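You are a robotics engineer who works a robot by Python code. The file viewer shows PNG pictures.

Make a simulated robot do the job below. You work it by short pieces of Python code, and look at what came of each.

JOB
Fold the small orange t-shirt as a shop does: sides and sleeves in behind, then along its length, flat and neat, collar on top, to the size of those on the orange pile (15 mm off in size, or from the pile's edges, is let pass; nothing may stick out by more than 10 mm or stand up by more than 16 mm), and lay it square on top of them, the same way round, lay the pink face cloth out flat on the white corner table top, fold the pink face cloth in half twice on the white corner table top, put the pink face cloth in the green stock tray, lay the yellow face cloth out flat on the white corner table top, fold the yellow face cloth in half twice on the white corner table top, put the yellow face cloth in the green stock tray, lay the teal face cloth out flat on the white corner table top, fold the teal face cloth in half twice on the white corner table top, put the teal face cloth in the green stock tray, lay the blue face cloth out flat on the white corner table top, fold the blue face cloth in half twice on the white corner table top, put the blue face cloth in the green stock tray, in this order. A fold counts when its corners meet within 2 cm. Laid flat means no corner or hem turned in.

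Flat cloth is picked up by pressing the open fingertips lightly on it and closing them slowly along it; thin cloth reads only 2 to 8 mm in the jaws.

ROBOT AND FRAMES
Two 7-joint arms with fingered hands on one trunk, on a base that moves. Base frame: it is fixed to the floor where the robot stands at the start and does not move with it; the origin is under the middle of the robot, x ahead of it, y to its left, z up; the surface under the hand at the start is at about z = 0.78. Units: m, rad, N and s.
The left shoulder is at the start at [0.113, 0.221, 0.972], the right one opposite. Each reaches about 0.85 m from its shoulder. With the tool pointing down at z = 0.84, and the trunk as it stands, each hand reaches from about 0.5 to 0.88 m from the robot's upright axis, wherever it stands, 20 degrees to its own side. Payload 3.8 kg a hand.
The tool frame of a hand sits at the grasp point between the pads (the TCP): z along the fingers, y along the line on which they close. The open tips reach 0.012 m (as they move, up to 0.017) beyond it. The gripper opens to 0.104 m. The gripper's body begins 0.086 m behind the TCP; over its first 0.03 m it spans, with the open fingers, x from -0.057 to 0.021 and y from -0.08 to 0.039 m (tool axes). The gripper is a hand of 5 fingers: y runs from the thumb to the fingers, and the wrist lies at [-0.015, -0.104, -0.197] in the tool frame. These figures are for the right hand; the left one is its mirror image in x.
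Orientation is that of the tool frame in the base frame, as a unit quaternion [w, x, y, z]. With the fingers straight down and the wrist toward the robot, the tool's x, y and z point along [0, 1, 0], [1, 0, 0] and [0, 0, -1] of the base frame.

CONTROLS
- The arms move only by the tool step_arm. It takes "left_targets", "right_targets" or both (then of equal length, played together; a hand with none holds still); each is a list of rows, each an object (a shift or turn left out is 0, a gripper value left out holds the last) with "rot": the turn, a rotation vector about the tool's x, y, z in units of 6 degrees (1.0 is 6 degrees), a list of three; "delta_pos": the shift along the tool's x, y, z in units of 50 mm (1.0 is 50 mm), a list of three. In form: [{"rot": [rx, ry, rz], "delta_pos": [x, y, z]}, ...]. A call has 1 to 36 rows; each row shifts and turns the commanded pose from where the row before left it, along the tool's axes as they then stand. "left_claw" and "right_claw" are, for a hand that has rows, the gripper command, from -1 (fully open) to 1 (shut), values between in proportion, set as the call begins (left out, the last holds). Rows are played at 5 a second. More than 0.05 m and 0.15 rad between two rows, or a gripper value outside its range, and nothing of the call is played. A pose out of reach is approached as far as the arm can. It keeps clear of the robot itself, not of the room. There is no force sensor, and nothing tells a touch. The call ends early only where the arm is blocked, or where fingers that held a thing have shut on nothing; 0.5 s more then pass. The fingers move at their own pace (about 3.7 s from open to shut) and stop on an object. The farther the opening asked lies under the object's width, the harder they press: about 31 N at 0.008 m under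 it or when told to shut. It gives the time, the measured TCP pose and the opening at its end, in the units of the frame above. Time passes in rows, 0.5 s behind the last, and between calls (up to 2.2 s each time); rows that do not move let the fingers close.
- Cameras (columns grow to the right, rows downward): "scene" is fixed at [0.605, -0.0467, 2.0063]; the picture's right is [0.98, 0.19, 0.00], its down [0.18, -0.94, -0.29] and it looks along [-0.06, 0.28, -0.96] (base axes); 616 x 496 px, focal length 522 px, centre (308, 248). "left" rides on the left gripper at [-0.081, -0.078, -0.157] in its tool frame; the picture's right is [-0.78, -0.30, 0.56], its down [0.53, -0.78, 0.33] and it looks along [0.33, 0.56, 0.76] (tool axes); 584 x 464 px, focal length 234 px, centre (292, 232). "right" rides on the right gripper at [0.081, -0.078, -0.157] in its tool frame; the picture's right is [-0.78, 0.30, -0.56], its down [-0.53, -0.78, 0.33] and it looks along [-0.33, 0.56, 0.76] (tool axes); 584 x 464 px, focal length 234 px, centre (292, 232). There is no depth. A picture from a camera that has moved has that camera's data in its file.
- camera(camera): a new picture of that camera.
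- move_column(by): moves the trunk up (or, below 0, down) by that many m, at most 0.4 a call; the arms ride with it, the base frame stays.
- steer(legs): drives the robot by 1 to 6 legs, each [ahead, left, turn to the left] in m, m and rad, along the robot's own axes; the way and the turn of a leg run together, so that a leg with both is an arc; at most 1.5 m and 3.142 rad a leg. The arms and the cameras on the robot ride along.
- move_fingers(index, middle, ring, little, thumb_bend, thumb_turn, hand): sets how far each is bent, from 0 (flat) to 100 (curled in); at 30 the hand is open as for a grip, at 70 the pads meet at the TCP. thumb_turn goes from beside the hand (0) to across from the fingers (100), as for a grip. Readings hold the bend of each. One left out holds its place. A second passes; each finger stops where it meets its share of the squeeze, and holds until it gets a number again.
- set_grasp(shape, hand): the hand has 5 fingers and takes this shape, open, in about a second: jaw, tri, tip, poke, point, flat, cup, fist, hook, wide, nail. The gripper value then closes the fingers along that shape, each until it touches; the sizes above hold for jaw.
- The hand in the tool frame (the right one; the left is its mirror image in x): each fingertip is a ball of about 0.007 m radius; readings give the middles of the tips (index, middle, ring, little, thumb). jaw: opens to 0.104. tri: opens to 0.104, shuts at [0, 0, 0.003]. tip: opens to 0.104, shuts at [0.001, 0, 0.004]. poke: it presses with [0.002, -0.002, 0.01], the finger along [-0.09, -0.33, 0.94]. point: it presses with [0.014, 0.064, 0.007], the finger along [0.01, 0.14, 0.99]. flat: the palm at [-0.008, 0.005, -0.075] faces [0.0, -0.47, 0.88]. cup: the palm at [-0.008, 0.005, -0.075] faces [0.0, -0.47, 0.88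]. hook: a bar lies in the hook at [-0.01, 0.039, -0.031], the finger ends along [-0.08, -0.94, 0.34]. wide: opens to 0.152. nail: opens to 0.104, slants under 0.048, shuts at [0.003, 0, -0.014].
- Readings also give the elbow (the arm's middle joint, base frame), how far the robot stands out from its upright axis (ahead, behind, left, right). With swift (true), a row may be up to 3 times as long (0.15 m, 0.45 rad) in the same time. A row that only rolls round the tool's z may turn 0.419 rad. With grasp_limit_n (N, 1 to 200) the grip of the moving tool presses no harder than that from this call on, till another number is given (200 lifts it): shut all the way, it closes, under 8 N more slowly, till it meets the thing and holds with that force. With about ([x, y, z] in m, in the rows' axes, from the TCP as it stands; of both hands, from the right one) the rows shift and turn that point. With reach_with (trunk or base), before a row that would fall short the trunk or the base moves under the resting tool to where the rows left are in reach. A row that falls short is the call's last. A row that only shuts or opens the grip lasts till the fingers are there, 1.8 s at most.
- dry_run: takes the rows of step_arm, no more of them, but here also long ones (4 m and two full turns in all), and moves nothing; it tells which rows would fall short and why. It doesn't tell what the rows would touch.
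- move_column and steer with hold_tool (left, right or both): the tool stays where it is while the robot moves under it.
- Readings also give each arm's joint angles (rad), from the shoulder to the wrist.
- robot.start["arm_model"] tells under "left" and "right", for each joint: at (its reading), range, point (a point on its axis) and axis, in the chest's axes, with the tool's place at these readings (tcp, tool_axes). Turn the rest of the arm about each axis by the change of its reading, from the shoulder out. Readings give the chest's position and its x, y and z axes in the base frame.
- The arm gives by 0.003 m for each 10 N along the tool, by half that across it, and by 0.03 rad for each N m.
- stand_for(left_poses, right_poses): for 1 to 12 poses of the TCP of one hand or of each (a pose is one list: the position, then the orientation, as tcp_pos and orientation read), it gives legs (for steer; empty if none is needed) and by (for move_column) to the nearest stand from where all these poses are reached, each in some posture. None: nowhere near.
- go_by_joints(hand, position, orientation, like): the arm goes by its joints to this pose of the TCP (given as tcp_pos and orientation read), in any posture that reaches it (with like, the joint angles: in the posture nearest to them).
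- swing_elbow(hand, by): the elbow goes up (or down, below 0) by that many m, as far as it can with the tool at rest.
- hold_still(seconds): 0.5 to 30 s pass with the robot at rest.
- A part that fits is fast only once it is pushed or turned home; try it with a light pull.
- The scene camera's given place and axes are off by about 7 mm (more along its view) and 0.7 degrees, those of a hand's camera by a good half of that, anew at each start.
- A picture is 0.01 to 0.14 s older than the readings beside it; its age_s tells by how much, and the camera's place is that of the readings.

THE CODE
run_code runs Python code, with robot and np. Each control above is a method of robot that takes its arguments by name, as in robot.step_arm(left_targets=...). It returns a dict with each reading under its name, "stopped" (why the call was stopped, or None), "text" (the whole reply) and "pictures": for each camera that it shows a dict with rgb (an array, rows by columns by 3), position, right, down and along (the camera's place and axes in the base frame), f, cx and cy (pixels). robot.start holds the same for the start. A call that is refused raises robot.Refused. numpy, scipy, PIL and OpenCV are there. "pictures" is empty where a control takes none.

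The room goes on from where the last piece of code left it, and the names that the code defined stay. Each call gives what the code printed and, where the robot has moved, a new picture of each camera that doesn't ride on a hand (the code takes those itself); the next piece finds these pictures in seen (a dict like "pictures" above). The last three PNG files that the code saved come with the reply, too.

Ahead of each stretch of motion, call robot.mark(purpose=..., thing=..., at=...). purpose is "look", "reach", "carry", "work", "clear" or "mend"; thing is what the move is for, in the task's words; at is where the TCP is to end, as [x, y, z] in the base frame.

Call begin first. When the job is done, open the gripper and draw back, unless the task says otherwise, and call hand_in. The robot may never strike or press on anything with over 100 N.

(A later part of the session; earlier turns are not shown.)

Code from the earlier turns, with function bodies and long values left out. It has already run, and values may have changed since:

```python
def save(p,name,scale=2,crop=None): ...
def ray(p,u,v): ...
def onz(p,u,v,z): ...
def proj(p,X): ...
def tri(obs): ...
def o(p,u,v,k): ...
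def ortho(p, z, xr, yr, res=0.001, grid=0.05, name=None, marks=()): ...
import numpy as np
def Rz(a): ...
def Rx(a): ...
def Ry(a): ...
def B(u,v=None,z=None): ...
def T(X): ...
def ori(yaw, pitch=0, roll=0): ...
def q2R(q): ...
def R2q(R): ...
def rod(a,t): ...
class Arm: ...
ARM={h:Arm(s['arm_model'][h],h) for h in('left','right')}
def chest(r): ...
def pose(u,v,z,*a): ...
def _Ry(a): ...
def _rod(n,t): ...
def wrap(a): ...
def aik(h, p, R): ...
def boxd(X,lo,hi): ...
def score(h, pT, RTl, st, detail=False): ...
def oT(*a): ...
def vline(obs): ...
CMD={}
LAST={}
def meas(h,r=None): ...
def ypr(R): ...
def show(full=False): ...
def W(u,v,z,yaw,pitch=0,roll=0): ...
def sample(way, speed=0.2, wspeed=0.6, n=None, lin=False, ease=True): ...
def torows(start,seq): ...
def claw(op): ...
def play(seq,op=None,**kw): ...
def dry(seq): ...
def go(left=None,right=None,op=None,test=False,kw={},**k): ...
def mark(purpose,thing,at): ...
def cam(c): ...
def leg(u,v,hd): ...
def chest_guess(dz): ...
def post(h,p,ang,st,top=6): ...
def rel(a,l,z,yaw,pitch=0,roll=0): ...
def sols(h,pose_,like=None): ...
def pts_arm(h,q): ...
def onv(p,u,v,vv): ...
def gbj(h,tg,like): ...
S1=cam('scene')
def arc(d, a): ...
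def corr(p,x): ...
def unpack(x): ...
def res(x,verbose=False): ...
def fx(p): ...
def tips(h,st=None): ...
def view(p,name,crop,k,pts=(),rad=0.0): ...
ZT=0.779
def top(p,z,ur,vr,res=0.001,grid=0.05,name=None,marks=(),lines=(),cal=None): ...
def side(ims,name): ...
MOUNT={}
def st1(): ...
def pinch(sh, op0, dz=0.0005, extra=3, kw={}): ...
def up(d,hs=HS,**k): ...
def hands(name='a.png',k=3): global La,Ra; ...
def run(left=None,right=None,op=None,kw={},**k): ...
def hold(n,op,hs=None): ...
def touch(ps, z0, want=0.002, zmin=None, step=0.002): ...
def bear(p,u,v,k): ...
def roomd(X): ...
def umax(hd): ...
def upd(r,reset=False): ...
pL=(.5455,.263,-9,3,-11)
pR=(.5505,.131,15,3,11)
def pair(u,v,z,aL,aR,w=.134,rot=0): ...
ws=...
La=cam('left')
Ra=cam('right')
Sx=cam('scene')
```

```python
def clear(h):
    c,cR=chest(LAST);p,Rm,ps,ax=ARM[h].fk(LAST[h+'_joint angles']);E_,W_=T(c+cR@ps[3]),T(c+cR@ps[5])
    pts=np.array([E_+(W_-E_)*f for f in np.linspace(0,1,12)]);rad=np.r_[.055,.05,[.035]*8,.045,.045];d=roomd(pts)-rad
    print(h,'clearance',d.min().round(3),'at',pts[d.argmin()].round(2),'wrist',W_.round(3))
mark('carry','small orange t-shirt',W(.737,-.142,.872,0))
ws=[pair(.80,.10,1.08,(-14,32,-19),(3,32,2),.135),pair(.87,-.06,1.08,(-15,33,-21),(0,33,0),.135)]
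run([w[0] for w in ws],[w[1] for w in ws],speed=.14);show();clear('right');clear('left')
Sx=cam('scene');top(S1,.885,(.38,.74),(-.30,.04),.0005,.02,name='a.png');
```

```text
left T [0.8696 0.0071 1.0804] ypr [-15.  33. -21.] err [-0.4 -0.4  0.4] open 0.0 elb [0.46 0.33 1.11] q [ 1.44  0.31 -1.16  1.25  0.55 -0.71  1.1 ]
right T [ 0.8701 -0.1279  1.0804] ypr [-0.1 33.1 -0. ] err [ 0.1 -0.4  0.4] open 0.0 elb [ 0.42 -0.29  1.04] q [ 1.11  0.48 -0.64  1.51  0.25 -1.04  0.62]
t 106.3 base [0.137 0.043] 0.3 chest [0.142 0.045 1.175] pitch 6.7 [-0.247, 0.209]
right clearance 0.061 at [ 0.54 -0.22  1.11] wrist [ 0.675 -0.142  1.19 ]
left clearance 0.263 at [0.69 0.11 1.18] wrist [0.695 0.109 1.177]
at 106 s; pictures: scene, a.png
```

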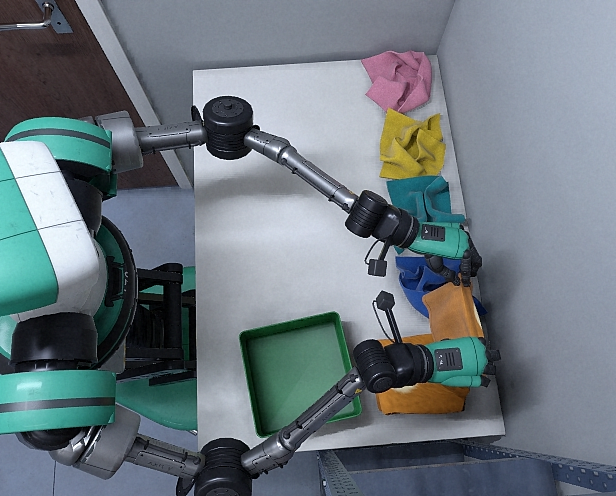

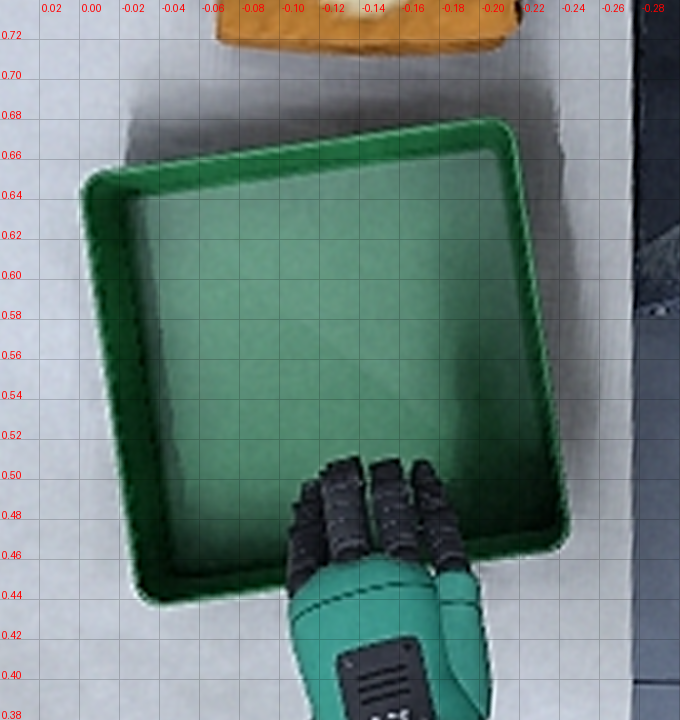

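```python
q,mg,El,sl=sols('right',CMD['right']);print([(e.round(3).tolist(),round(m,2)) for a,m,e in zip(q,mg,El) if a[5]<0 and e[2]<1.05 and a[1]<1.5 and a[0]>0])
r=upd(robot.swing_elbow(hand='right',by=-0.035));show();clear('right')
```

```text
[([0.42, -0.286, 1.037], np.float64(0.85)), ([0.42, -0.271, 1.025], np.float64(0.78)), ([0.419, -0.254, 1.014], np.float64(0.72)), ([0.418, -0.236, 1.005], np.float64(0.65)), ([0.417, -0.218, 0.998], np.float64(0.57)), ([0.416, -0.198, 0.993], np.float64(0.5)), ([0.415, -0.179, 0.99], np.float64(0.43)), ([0.413, -0.159, 0.989], np.float64(0.35)), ([0.412, -0.139, 0.991], np.float64(0.28)), ([0.41, -0.12, 0.994], np.float64(0.2)), ([0.409, -0.101, 0.999], np.float64(0.13)), ([0.407, -0.082, 1.006], np.float64(0.05))]
left T [0.8693 0.0071 1.0805] ypr [-15.  33. -21.] err [-0.7 -0.4  0.5] open 0.0 elb [0.46 0.33 1.11] q [ 1.44  0.31 -1.16  1.25  0.55 -0.71  1.1 ]
right T [ 0.8699 -0.1277  1.0804] ypr [-0.1 33.1  0.1] err [-0.1 -0.2  0.4] open 0.0 elb [ 0.42 -0.25  1.01] q [ 0.99  0.29 -0.39  1.51  0.13 -1.08  0.41]
t 108.1 base [0.137 0.043] 0.3 chest [0.142 0.044 1.175] pitch 6.7 [-0.247, 0.209]
right clearance 0.071 at [ 0.42 -0.25  1.01] wrist [ 0.675 -0.143  1.189]
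at 108 s; pictures: scene
```

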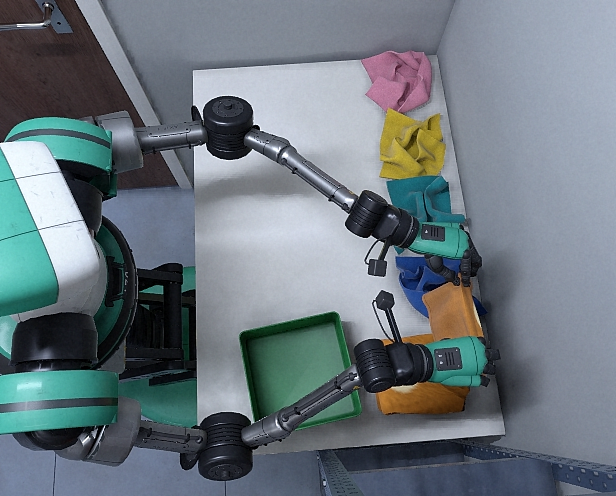

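```python
aL,aR=(-18,33,-23),(-4,33,-3)
ws=[pair(.93,-.139,1.052,aL,aR,.135)]
run([w[0] for w in ws],[w[1] for w in ws],speed=.1);show();clear('right')
La=cam('left');Ra=cam('right');Sx=cam('scene');side([view(La,'a.png',(150,150,500,464),2),view(Ra,'a.png',(84,150,434,464),2),view(Sx,'a.png',(360,290,520,450),3.9)],'a.png');print('cams',T(La['position']).round(3),T(Ra['position']).round(3))
```

```text
left T [ 0.9296 -0.0723  1.0529] ypr [-18.2  33.  -22.8] err [-0.4 -0.8  0.9] open 0.0 elb [0.45 0.16 1.16] q [ 1.6  -0.29 -1.04  0.19  1.04 -0.33  0.38]
right T [ 0.9298 -0.2076  1.0528] ypr [-4.1 33.2 -3. ] err [-0.2 -1.1  0.8] open 0.0 elb [ 0.43 -0.26  1.04] q [ 1.1   0.32 -0.37  1.17  0.15 -0.87  0.32]
t 110.7 base [0.137 0.043] 0.3 chest [0.143 0.045 1.174] pitch 6.8 [-0.247, 0.209]
right clearance 0.043 at [ 0.57 -0.23  1.09] wrist [ 0.734 -0.203  1.162]
cams [ 0.774 -0.064  1.167] [ 0.785 -0.11   1.137]
at 111 s; pictures: scene
```

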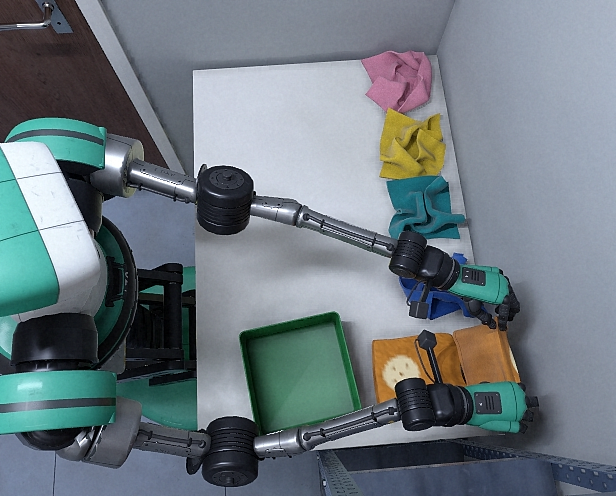

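```python
side([view(La,'a.png',(150,150,500,464),2),view(Ra,'a.png',(84,150,434,464),2)],'a.png');view(Sx,'b.png',(360,290,540,450),4);
```

```text
at 111 s; pictures: a.png, b.png
```

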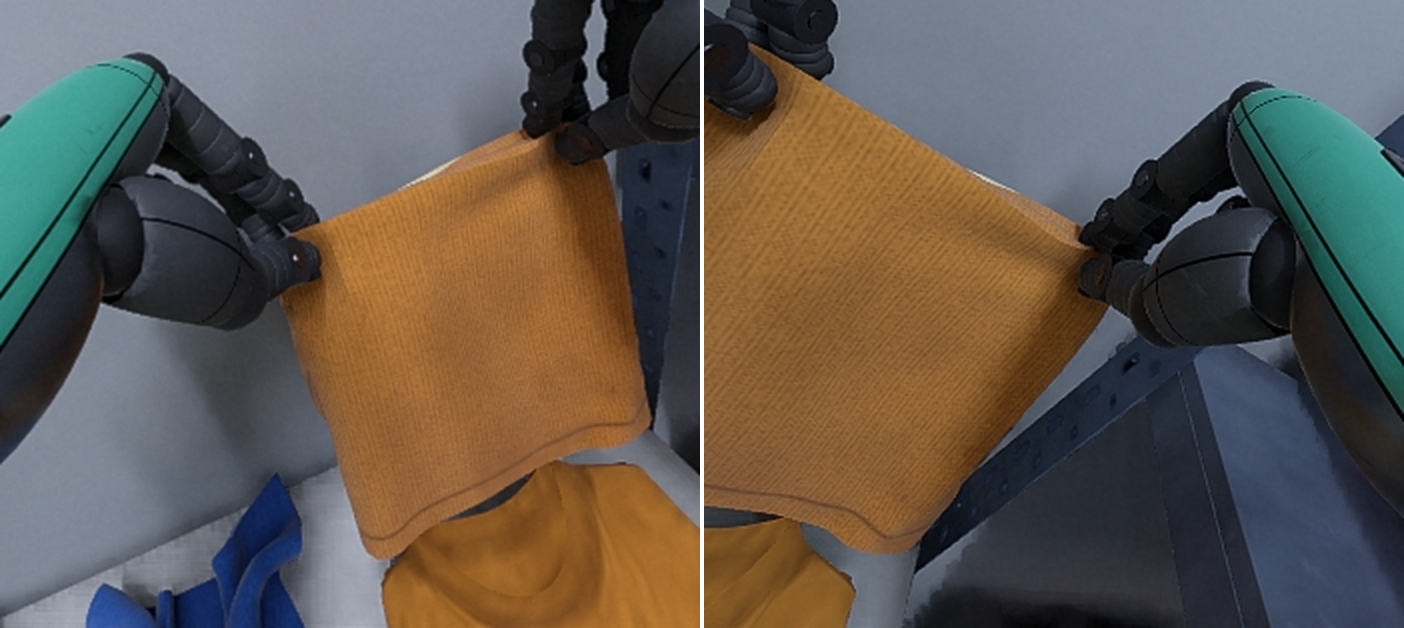

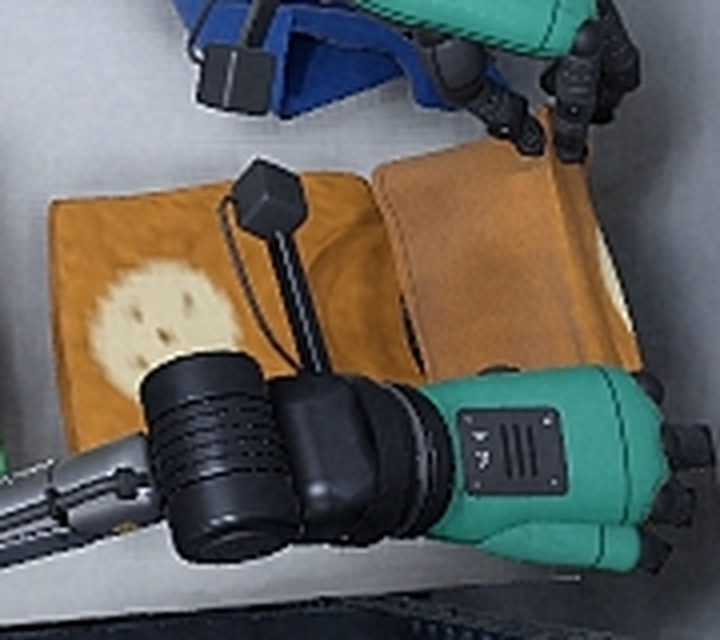

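```python
ws=[pair(.924,-.139,1.035,(-18,34,-23),(-4,34,-3),.135),pair(.865,-.139,1.02,(-18,34,-23),(-4,34,-3),.135),pair(.80,-.139,.975,(-18,30,-23),(-4,30,-3),.135)]
run([w[0] for w in ws],[w[1] for w in ws],speed=.07);show();clear('right')
La=cam('left');Ra=cam('right');Sx=cam('scene');side([view(La,'a.png',(150,100,500,464),2),view(Ra,'a.png',(84,100,434,464),2)],'a.png');view(Sx,'b.png',(360,290,540,450),4);
```

```text
left T [ 0.7997 -0.0719  0.9756] ypr [-18.3  30.2 -22.9] err [-0.3 -0.4  0.6] open 0.0 elb [0.45 0.32 1.07] q [ 1.3   0.26 -1.31  1.38  0.29 -0.7   1.4 ]
right T [ 0.799  -0.2073  0.9757] ypr [-4.  29.9 -3. ] err [-1.  -0.8  0.7] open 0.0 elb [ 0.33 -0.3   0.95] q [ 0.6   0.48 -0.28  1.8   0.11 -1.04  0.45]
t 115.9 base [0.137 0.043] 0.3 chest [0.142 0.044 1.174] pitch 6.7 [-0.246, 0.21]
right clearance 0.051 at [ 0.58 -0.21  1.08] wrist [ 0.61  -0.203  1.095]
at 116 s; pictures: scene, a.png, b.png
```

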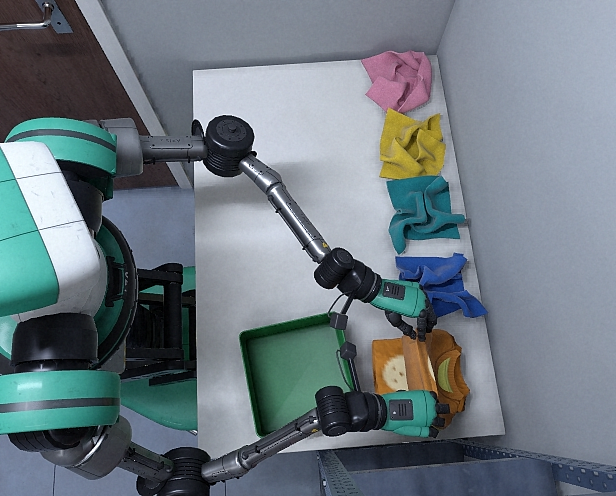

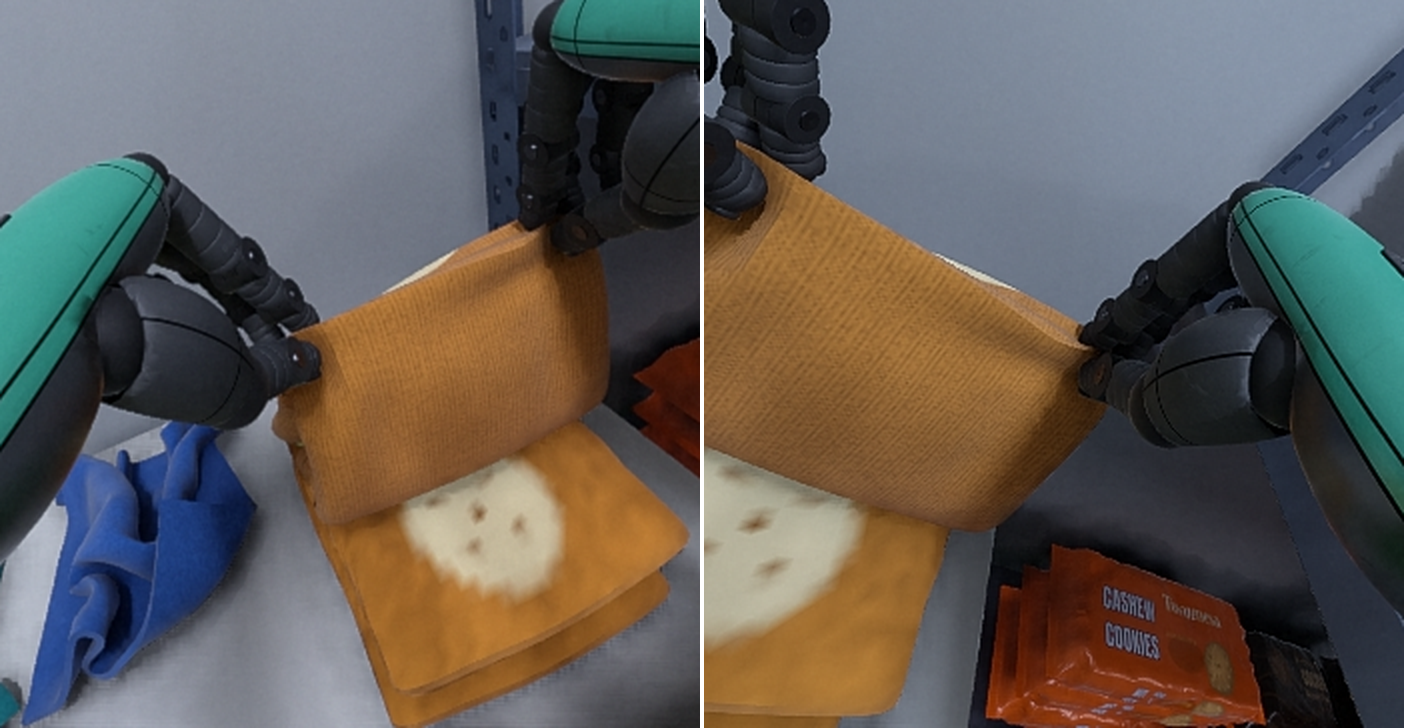

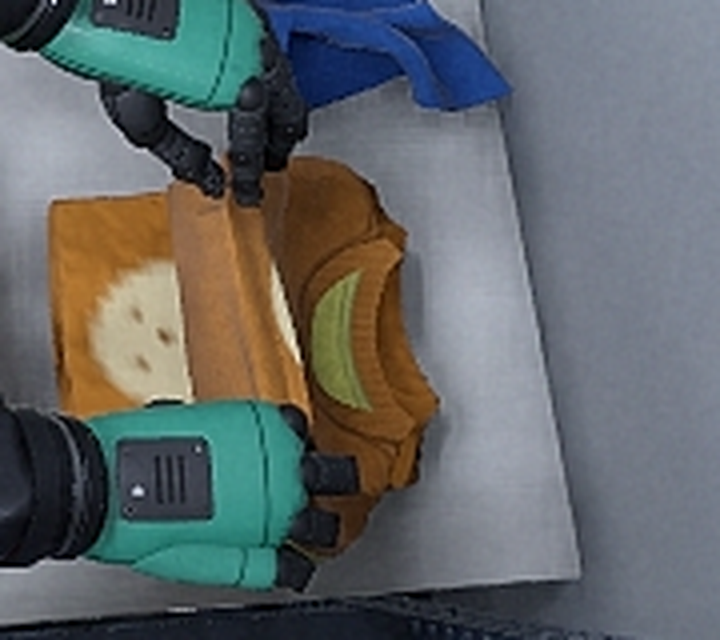

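```python
PILE=[(.724,-.062),(.82,-.060),(.895,-.060),(.906,-.075),(.92,-.096),(.91,-.14),(.921,-.184),(.908,-.2),(.902,-.228),(.83,-.228),(.735,-.221),(.722,-.21),(.724,-.062)]
side([top(Sx,z,(.66,.98),(-.30,0.0),.0005,.02,lines=[PILE]) for z in(.855,)]+[top(La,.84,(.66,.98),(-.30,0.0),.0005,.02,lines=[PILE])],'a.png')
```

```text
at 116 s; pictures: a.png
```

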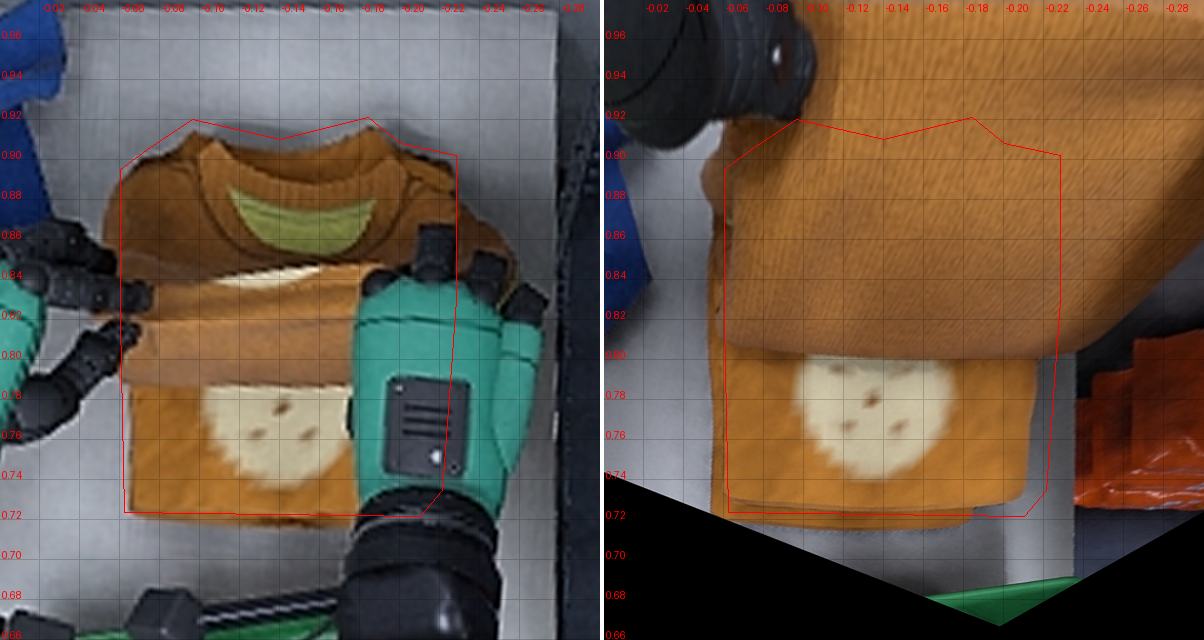

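```python
print(T(tri([(fx(La),150+603/2,100+398/2),(fx(Ra),84+(992-704)/2,100+529/2)])[0]).round(3),T(tri([(fx(La),150+325/2,100+522/2),(fx(Sx),360+170/4,290+185/4)])[0]).round(3))
side([view(La,'a.png',(260,240,380,400),6),view(Sx,'a.png',(390,315,480,440),7.6)],'a.png')
```

```text
[ 0.846 -0.286  0.772] [ 0.785 -0.062  0.881]
at 116 s; pictures: a.png
```

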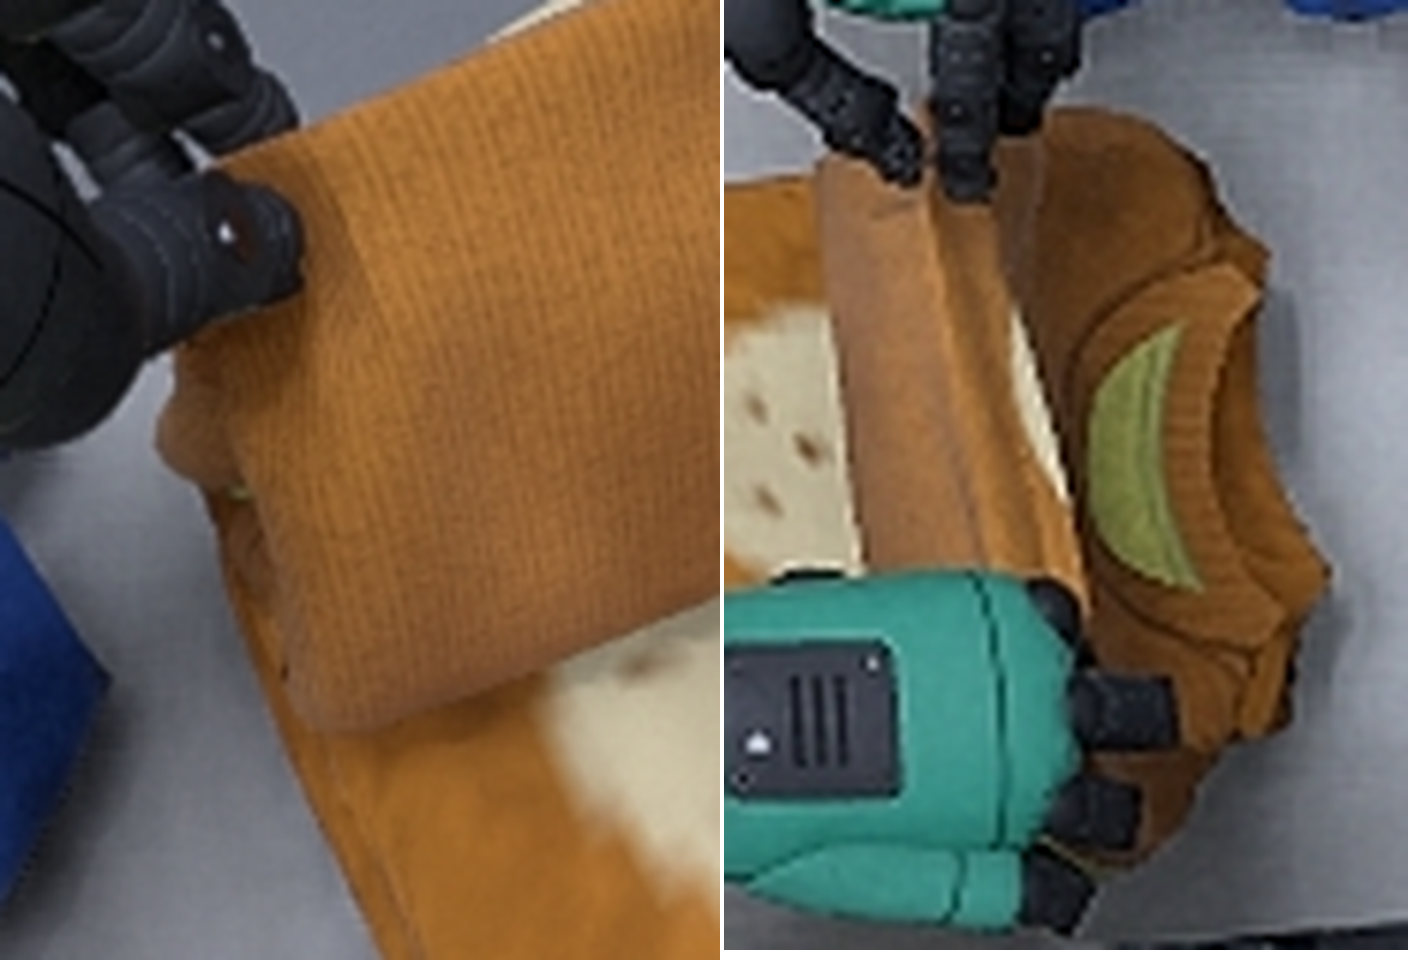

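```python
mark('mend','small orange t-shirt',W(.56,.19,.81,0))
ws=[pair(.84,-.139,1.035,(-18,30,-23),(-4,30,-3),.135),pair(.855,-.11,1.085,(-17,30,-23),(-2,30,2),.135),pair(.81,.08,1.08,(-12,25,-25),(7,25,15),.135),pair(.765,.19,1.03,(-8,15,-27),(8,15,27),.135)]
run([w[0] for w in ws],[w[1] for w in ws],speed=.13);show();clear('right')
La=cam('left');Ra=cam('right');Sx=cam('scene');side([view(La,'a.png',(150,100,500,464),2),view(Ra,'a.png',(84,100,434,464),2)],'a.png');view(Sx,'b.png',(320,150,430,290),6);
```

```text
left T [0.7648 0.2583 1.0297] ypr [ -8.   15.1 -26.8] err [-0.2  0.8 -0.3] open 0.0 elb [0.33 0.51 1.13] q [ 1.4   1.09 -1.21  1.69  1.34 -0.7   0.7 ]
right T [0.7645 0.122  1.0303] ypr [ 8.1 15.1 26.9] err [-0.5 -0.5  0.3] open 0.0 elb [ 0.44 -0.22  1.03] q [ 1.11  0.22 -0.83  1.57  0.48 -1.17  1.03]
t 120.6 base [0.137 0.043] 0.3 chest [0.143 0.045 1.174] pitch 6.8 [-0.246, 0.21]
right clearance 0.088 at [ 0.44 -0.22  1.03] wrist [0.626 0.014 1.169]
at 121 s; pictures: scene, a.png, b.png
```

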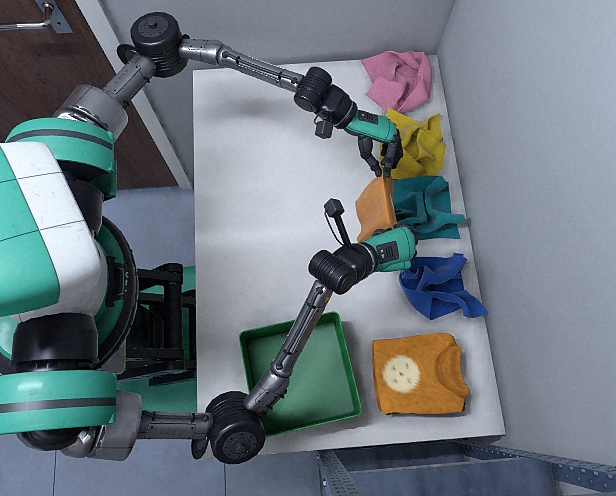

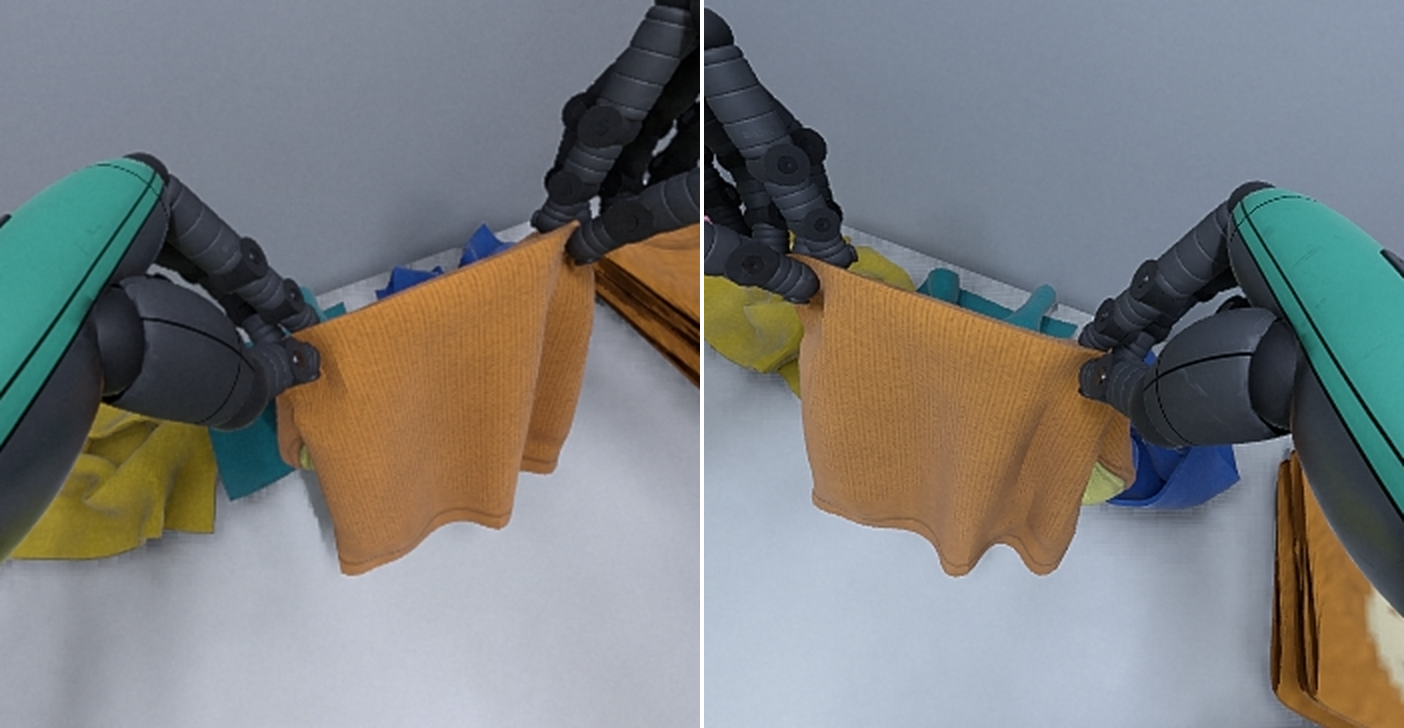

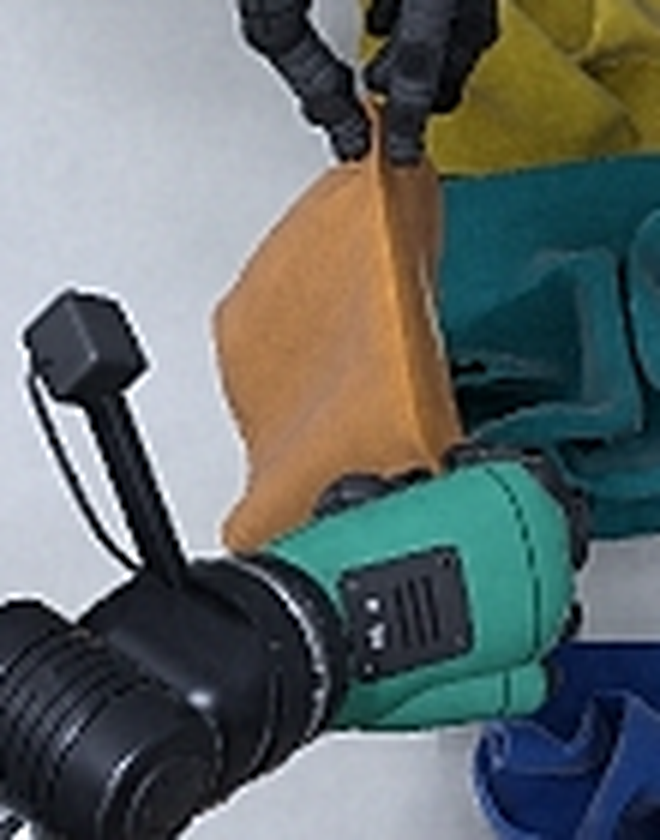

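```python
def onu(p,u,v,uu):
    o_,d=ray(fx(p),u,v);o_=T(o_);d=T(d);return (o_+d*(uu-o_[0])/d[0]).round(3)
for uu in(.77,.79,.81): print(uu,'chest L',onu(La,150+278/2,100+440/2,uu),'chest R',onu(Ra,84+(1133-704)/2,100+470/2,uu))
print('hemL',T(tri([(fx(La),150+342/2,100+574/2),(fx(Ra),84+(813-704)/2,100+500/2),(fx(Sx),320+214/6,150+325/6)])[0]).round(3),'hemR',T(tri([(fx(La),150+555/2,100+472/2),(fx(Ra),84+(1050-704)/2,100+573/2)])[0]).round(3))
```

```text
0.77 chest L [0.77  0.278 0.952] chest R [0.77  0.087 0.941]
0.79 chest L [0.79  0.281 0.914] chest R [0.79  0.083 0.899]
0.81 chest L [0.81  0.283 0.877] chest R [0.81  0.079 0.857]
hemL [0.728 0.27  0.831] hemR [0.742 0.111 0.823]
at 121 s; pictures: none, as the robot has not moved
```

```python
aL,aR=(-8,20,-17),(8,20,17)
ws=[pair(.752,.19,.99,aL,aR,.135),pair(.725,.19,.962,aL,aR,.135),pair(.64,.19,.885,aL,aR,.135),pair(.575,.19,.83,(-8,25,-14),(8,25,14),.135),pair(.548,.19,.812,(-8,30,-13),(8,30,13),.135)]
run([w[0] for w in ws],[w[1] for w in ws],speed=.09);show();clear('right')
La=cam('left');Ra=cam('right');Sx=cam('scene');side([view(La,'a.png',(150,100,500,464),2),view(Ra,'a.png',(84,100,434,464),2)],'a.png')
side([top(p,ZT+.015,(.5,.82),(.05,.33),.0006,.02) for p in(Sx,La,Ra)],'b.png')
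```

```text
left T [0.5478 0.2582 0.8134] ypr [ -8.  30. -13.] err [-0.2  0.7  1.4] open 0.0 elb [0.21 0.55 1.11] q [ 0.5   1.43 -1.29  2.29 -0.77 -0.73  2.18]
right T [0.548  0.1219 0.8128] ypr [ 7.9 30.  13. ] err [ 0.  -0.6  0.8] open 0.0 elb [ 0.3  -0.27  0.91] q [ 0.51  0.41 -1.34  2.01 -0.64 -1.25  1.54]
t 125.8 base [0.137 0.043] 0.3 chest [0.142 0.044 1.174] pitch 6.7 [-0.246, 0.21]
right clearance 0.031 at [0.36 0.03 0.92] wrist [0.366 0.055 0.925]
at 126 s; pictures: scene, a.png, b.png
```

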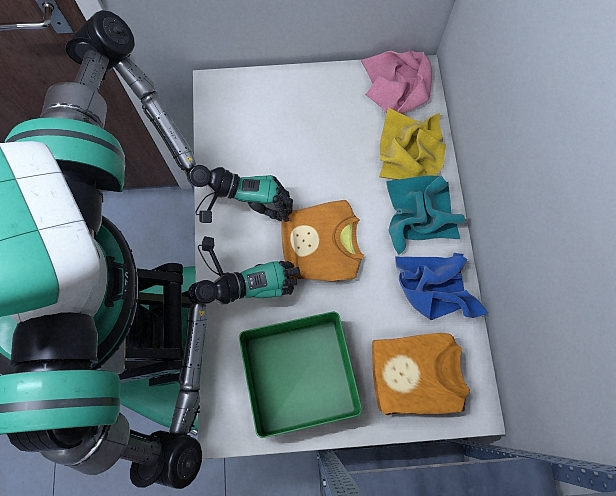

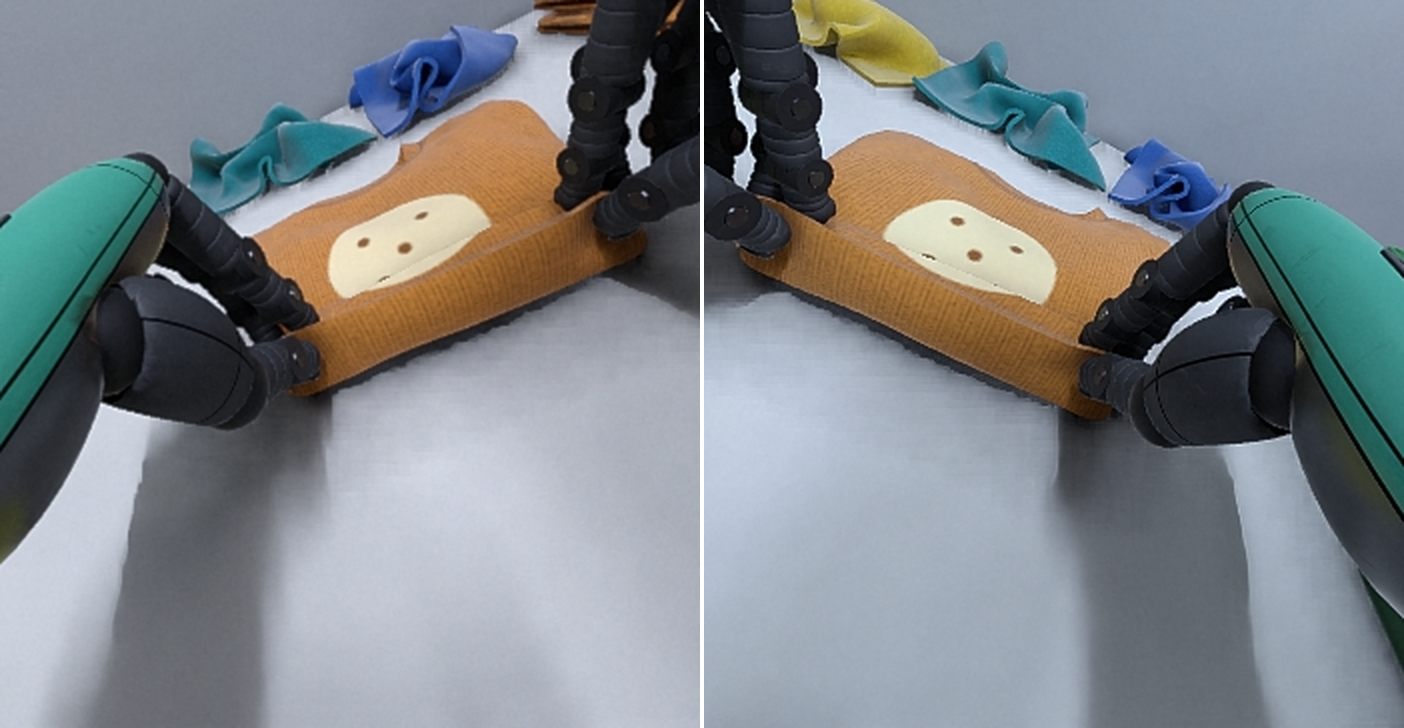

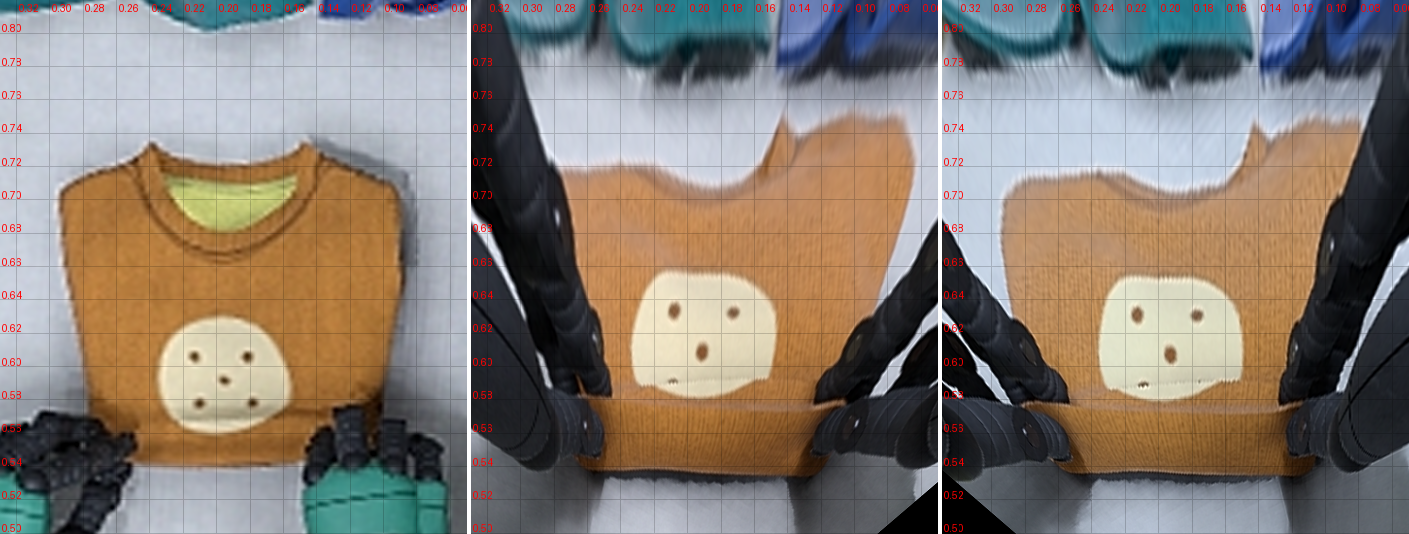

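```python
mark('clear','small orange t-shirt',W(.6,.28,.87,0))
ws=[pair(.545,.19,.82,(-8,28,-13),(8,28,13),.135),pair(.55,.19,.86,(-9,20,-11),(9,20,11),.145),pair(.64,.192,.875,(-10,8,-6),(10,8,6),.18)]
hold(3,{'left':.03,'right':.03})
run([w[0] for w in ws],[w[1] for w in ws],speed=.14);show()
ST=np.array([(u,v,hd,.17) for hd in(-10,0,10,20) for u in(-.04,-.02,0,.02,.04,.06) for v in(.04,.08,.12,.16,.2)])
PL=[((.69,.284,.795),(-10,5,-5)),((.54,.284,.97),(-10,10,-5)),((.385,.27,.80),(-12,0,-10)),((.43,.19,.8),(-45,0,0))]
PR=[((.69,.10,.795),(10,5,5)),((.54,.1,.97),(10,10,5)),((.385,.115,.80),(12,0,10)),((.43,.19,.8),(45,0,0))]
sc=np.array([score('left',np.array(p),oT(*a),ST) for p,a in PL]+[score('right',np.array(p),oT(*a),ST) for p,a in PR])
for i in np.argsort(-sc.min(0))[:10]: print(ST[i].round(3),sc[:,i].round(2))
Sx=cam('scene');La=cam('left');Ra=cam('right');side([top(p,ZT+.015,(.5,.82),(.05,.33),.0006,.02) for p in(Sx,La,Ra)],'b.png')
```

```text
left T [0.6399 0.2825 0.875 ] ypr [-10.3   8.2  -5.9] err [-0.1  0.5  0. ] open 0.0313 elb [0.26 0.54 1.11] q [ 0.98  1.31 -1.17  2.09  0.78 -0.75  0.88]
right T [0.6402 0.1014 0.8749] ypr [9.8 8.1 5.9] err [ 0.2 -0.6 -0.1] open 0.0315 elb [ 0.38 -0.24  0.96] q [ 0.82  0.31 -1.03  1.87  0.19 -1.4   1.01]
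t 129.9 base [0.137 0.043] 0.3 chest [0.142 0.045 1.174] pitch 6.7 [-0.246, 0.21]
[ 0.02  0.04 10.    0.17] [0.31 0.53 0.29 0.49 0.28 0.47 0.32 0.56]
[-0.02  0.2   0.    0.17] [0.29 0.55 0.29 0.53 0.28 0.53 0.29 0.56]
[-0.02  0.16  0.    0.17] [0.32 0.52 0.27 0.56 0.25 0.57 0.32 0.56]
[ 0.02  0.08 10.    0.17] [0.34 0.51 0.26 0.5  0.28 0.39 0.23 0.54]
[ 0.04  0.04 10.    0.17] [0.46 0.45 0.23 0.42 0.28 0.41 0.28 0.56]
[0.   0.2  0.   0.17] [0.44 0.47 0.24 0.52 0.28 0.45 0.22 0.51]
[0.   0.16 0.   0.17] [0.47 0.44 0.21 0.49 0.28 0.49 0.27 0.56]
[0.   0.08 0.   0.17] [0.48 0.44 0.21 0.43 0.24 0.62 0.4  0.56]
[0.   0.12 0.   0.17] [0.49 0.43 0.2  0.45 0.28 0.54 0.32 0.56]
[ 0.    0.12 10.    0.17] [0.19 0.59 0.32 0.57 0.28 0.39 0.2  0.51]
at 130 s; pictures: scene, b.png
```

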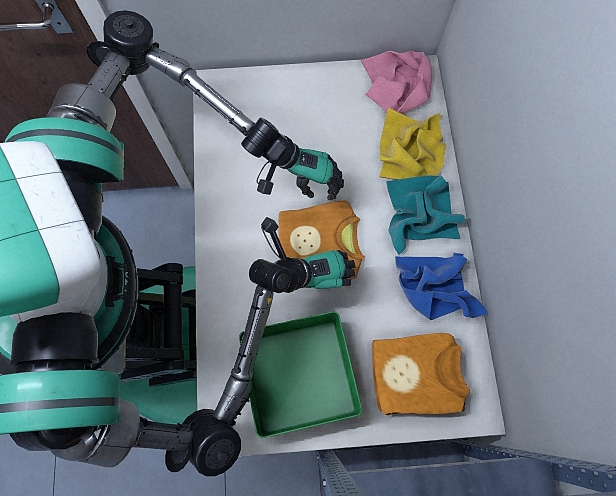

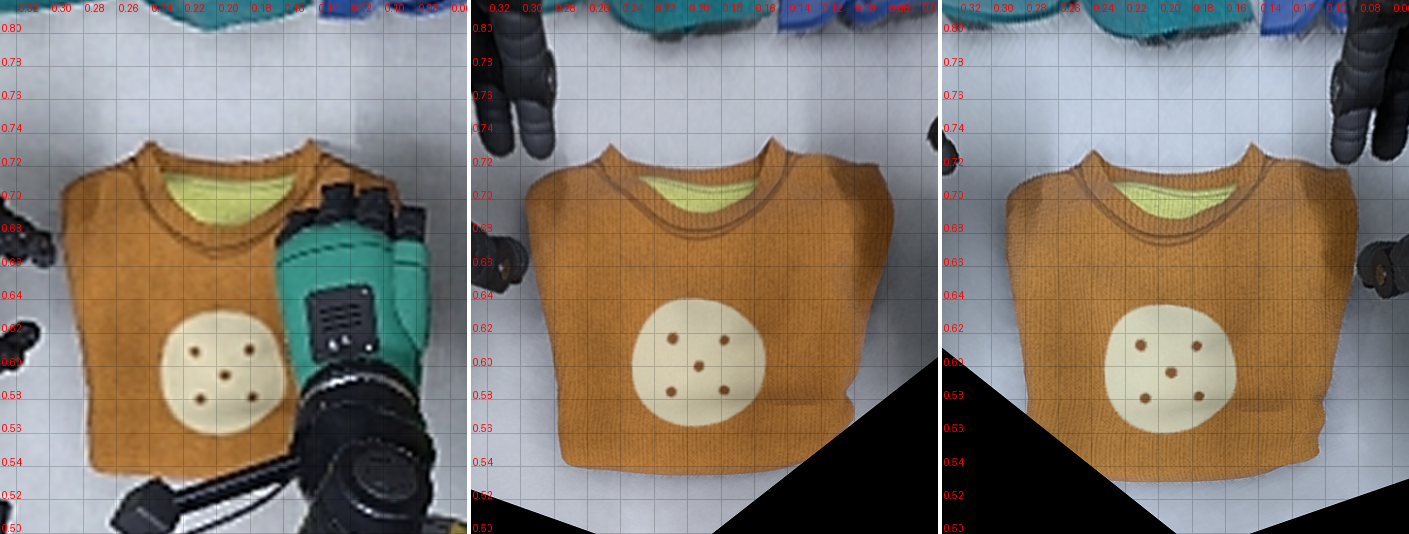

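```python
mark('mend','small orange t-shirt',W(.68,.283,.795,0))
d,a=leg(.012,.075,5);r=upd(robot.steer(legs=[arc(d,a)],hold_tool='both'),True)
pL=(.678,.281,-10,3,-4);pR=(.680,.104,10,3,4)
run([W(pL[0],pL[1],.835,*pL[2:])],[W(pR[0],pR[1],.835,*pR[2:])],speed=.12);show()
La=cam('left');Ra=cam('right');print('cams',T(La['position']).round(3),T(Ra['position']).round(3))
side([top(La,ZT+.012,(.6,.76),(.06,.32),.0005,.02,marks=T(tips('left'))[[0,1,2,4]],cal=MOUNT['left']),top(Ra,ZT+.02,(.6,.76),(.06,.32),.0005,.02,marks=T(tips('right'))[[0,1,2,4]],cal=MOUNT['right'])],'b.png')
```

```text
left T [0.6779 0.2807 0.835 ] ypr [-10.3   3.1  -4.2] err [-0.1 -0.3  0. ] open 0.0313 elb [0.26 0.45 1.06] q [ 1.22  0.54 -1.2   1.13  1.   -0.82  0.36]
right T [0.68   0.104  0.8351] ypr [10.   3.   4.1] err [ 0.  -0.   0.1] open 0.0315 elb [ 0.32 -0.15  1.01] q [ 1.05  0.2  -0.92  1.13  0.43 -1.07  0.69]
t 134.7 base [0.01  0.074] 5.1 chest [0.014 0.076 1.174] pitch 6.8 [-0.246, 0.211]
cams [0.581 0.227 0.993] [0.583 0.16  0.992]
at 135 s; pictures: scene, b.png
```

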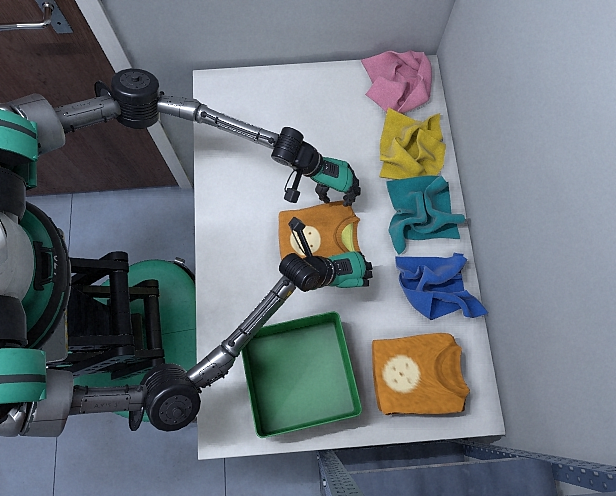

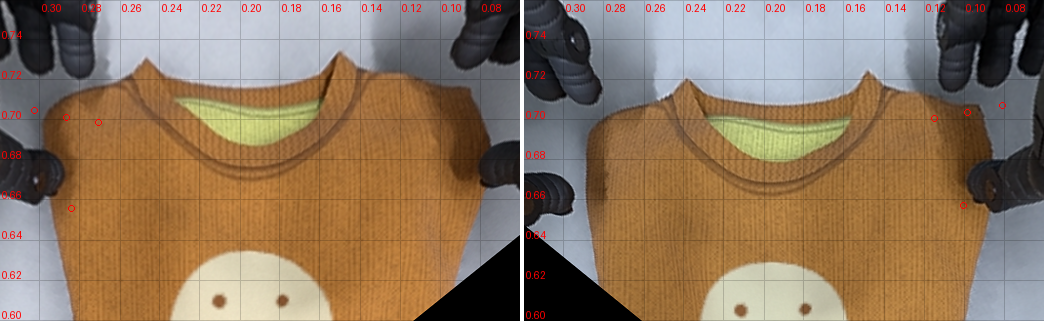

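```python
run([W(pL[0],pL[1],.794,*pL[2:])],[W(pR[0],pR[1],.794,*pR[2:])],speed=.06);st1()
pinch({'left':-1,'right':-1},.0314);st1()
ws=[pair(.655,.193,.825,(-10,3,-4),(10,3,4),.172),pair(.60,.193,.885,(-10,3,-6),(10,3,6),.172)]
run([w[0] for w in ws],[w[1] for w in ws],speed=.1);show()
La=cam('left');Ra=cam('right');Sx=cam('scene');side([view(La,'a.png',(150,100,500,464),2),view(Ra,'a.png',(84,100,434,464),2)],'a.png');view(Sx,'b.png',(260,180,390,300),6);
```

```text
l cz 0.7940 err [ 0.8 -0.3  0.8] op 0.0315 tipz [0.7925 0.7915 0.7906] b [58.0, 59.0, 59.0, 58.0, 58.0, 100.0] | r cz 0.7940 err [ 0.3 -0.1  1. ] op 0.0316 tipz [0.7924 0.7913 0.7909] b [58.0, 58.0, 58.0, 59.0, 58.0, 100.0]
l cz 0.7945 err [ 0.2 -0.6  1.1] op 0.0 tipz [0.792  0.79   0.7917] b [71.0, 70.0, 72.0, 72.0, 70.0, 100.0] | r cz 0.7945 err [0.1 0.2 1.2] op 0.0 tipz [0.7906 0.7898 0.7901] b [66.0, 70.0, 72.0, 72.0, 70.0, 100.0]
left T [0.6008 0.2783 0.8848] ypr [-10.    2.8  -5.7] err [ 0.8 -0.7 -0.2] open 0.0 elb [0.22 0.51 1.07] q [ 1.17  0.8  -1.16  1.62  0.95 -0.96  0.59]
right T [0.5996 0.1076 0.8855] ypr [9.7 3.  6. ] err [-0.4  0.6  0.5] open 0.0 elb [ 0.3  -0.2   0.99] q [ 0.94  0.35 -0.89  1.61  0.41 -1.33  0.84]
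t 140.5 base [0.01  0.074] 5.1 chest [0.014 0.076 1.174] pitch 6.7 [-0.246, 0.211]
at 141 s; pictures: scene, a.png, b.png
```

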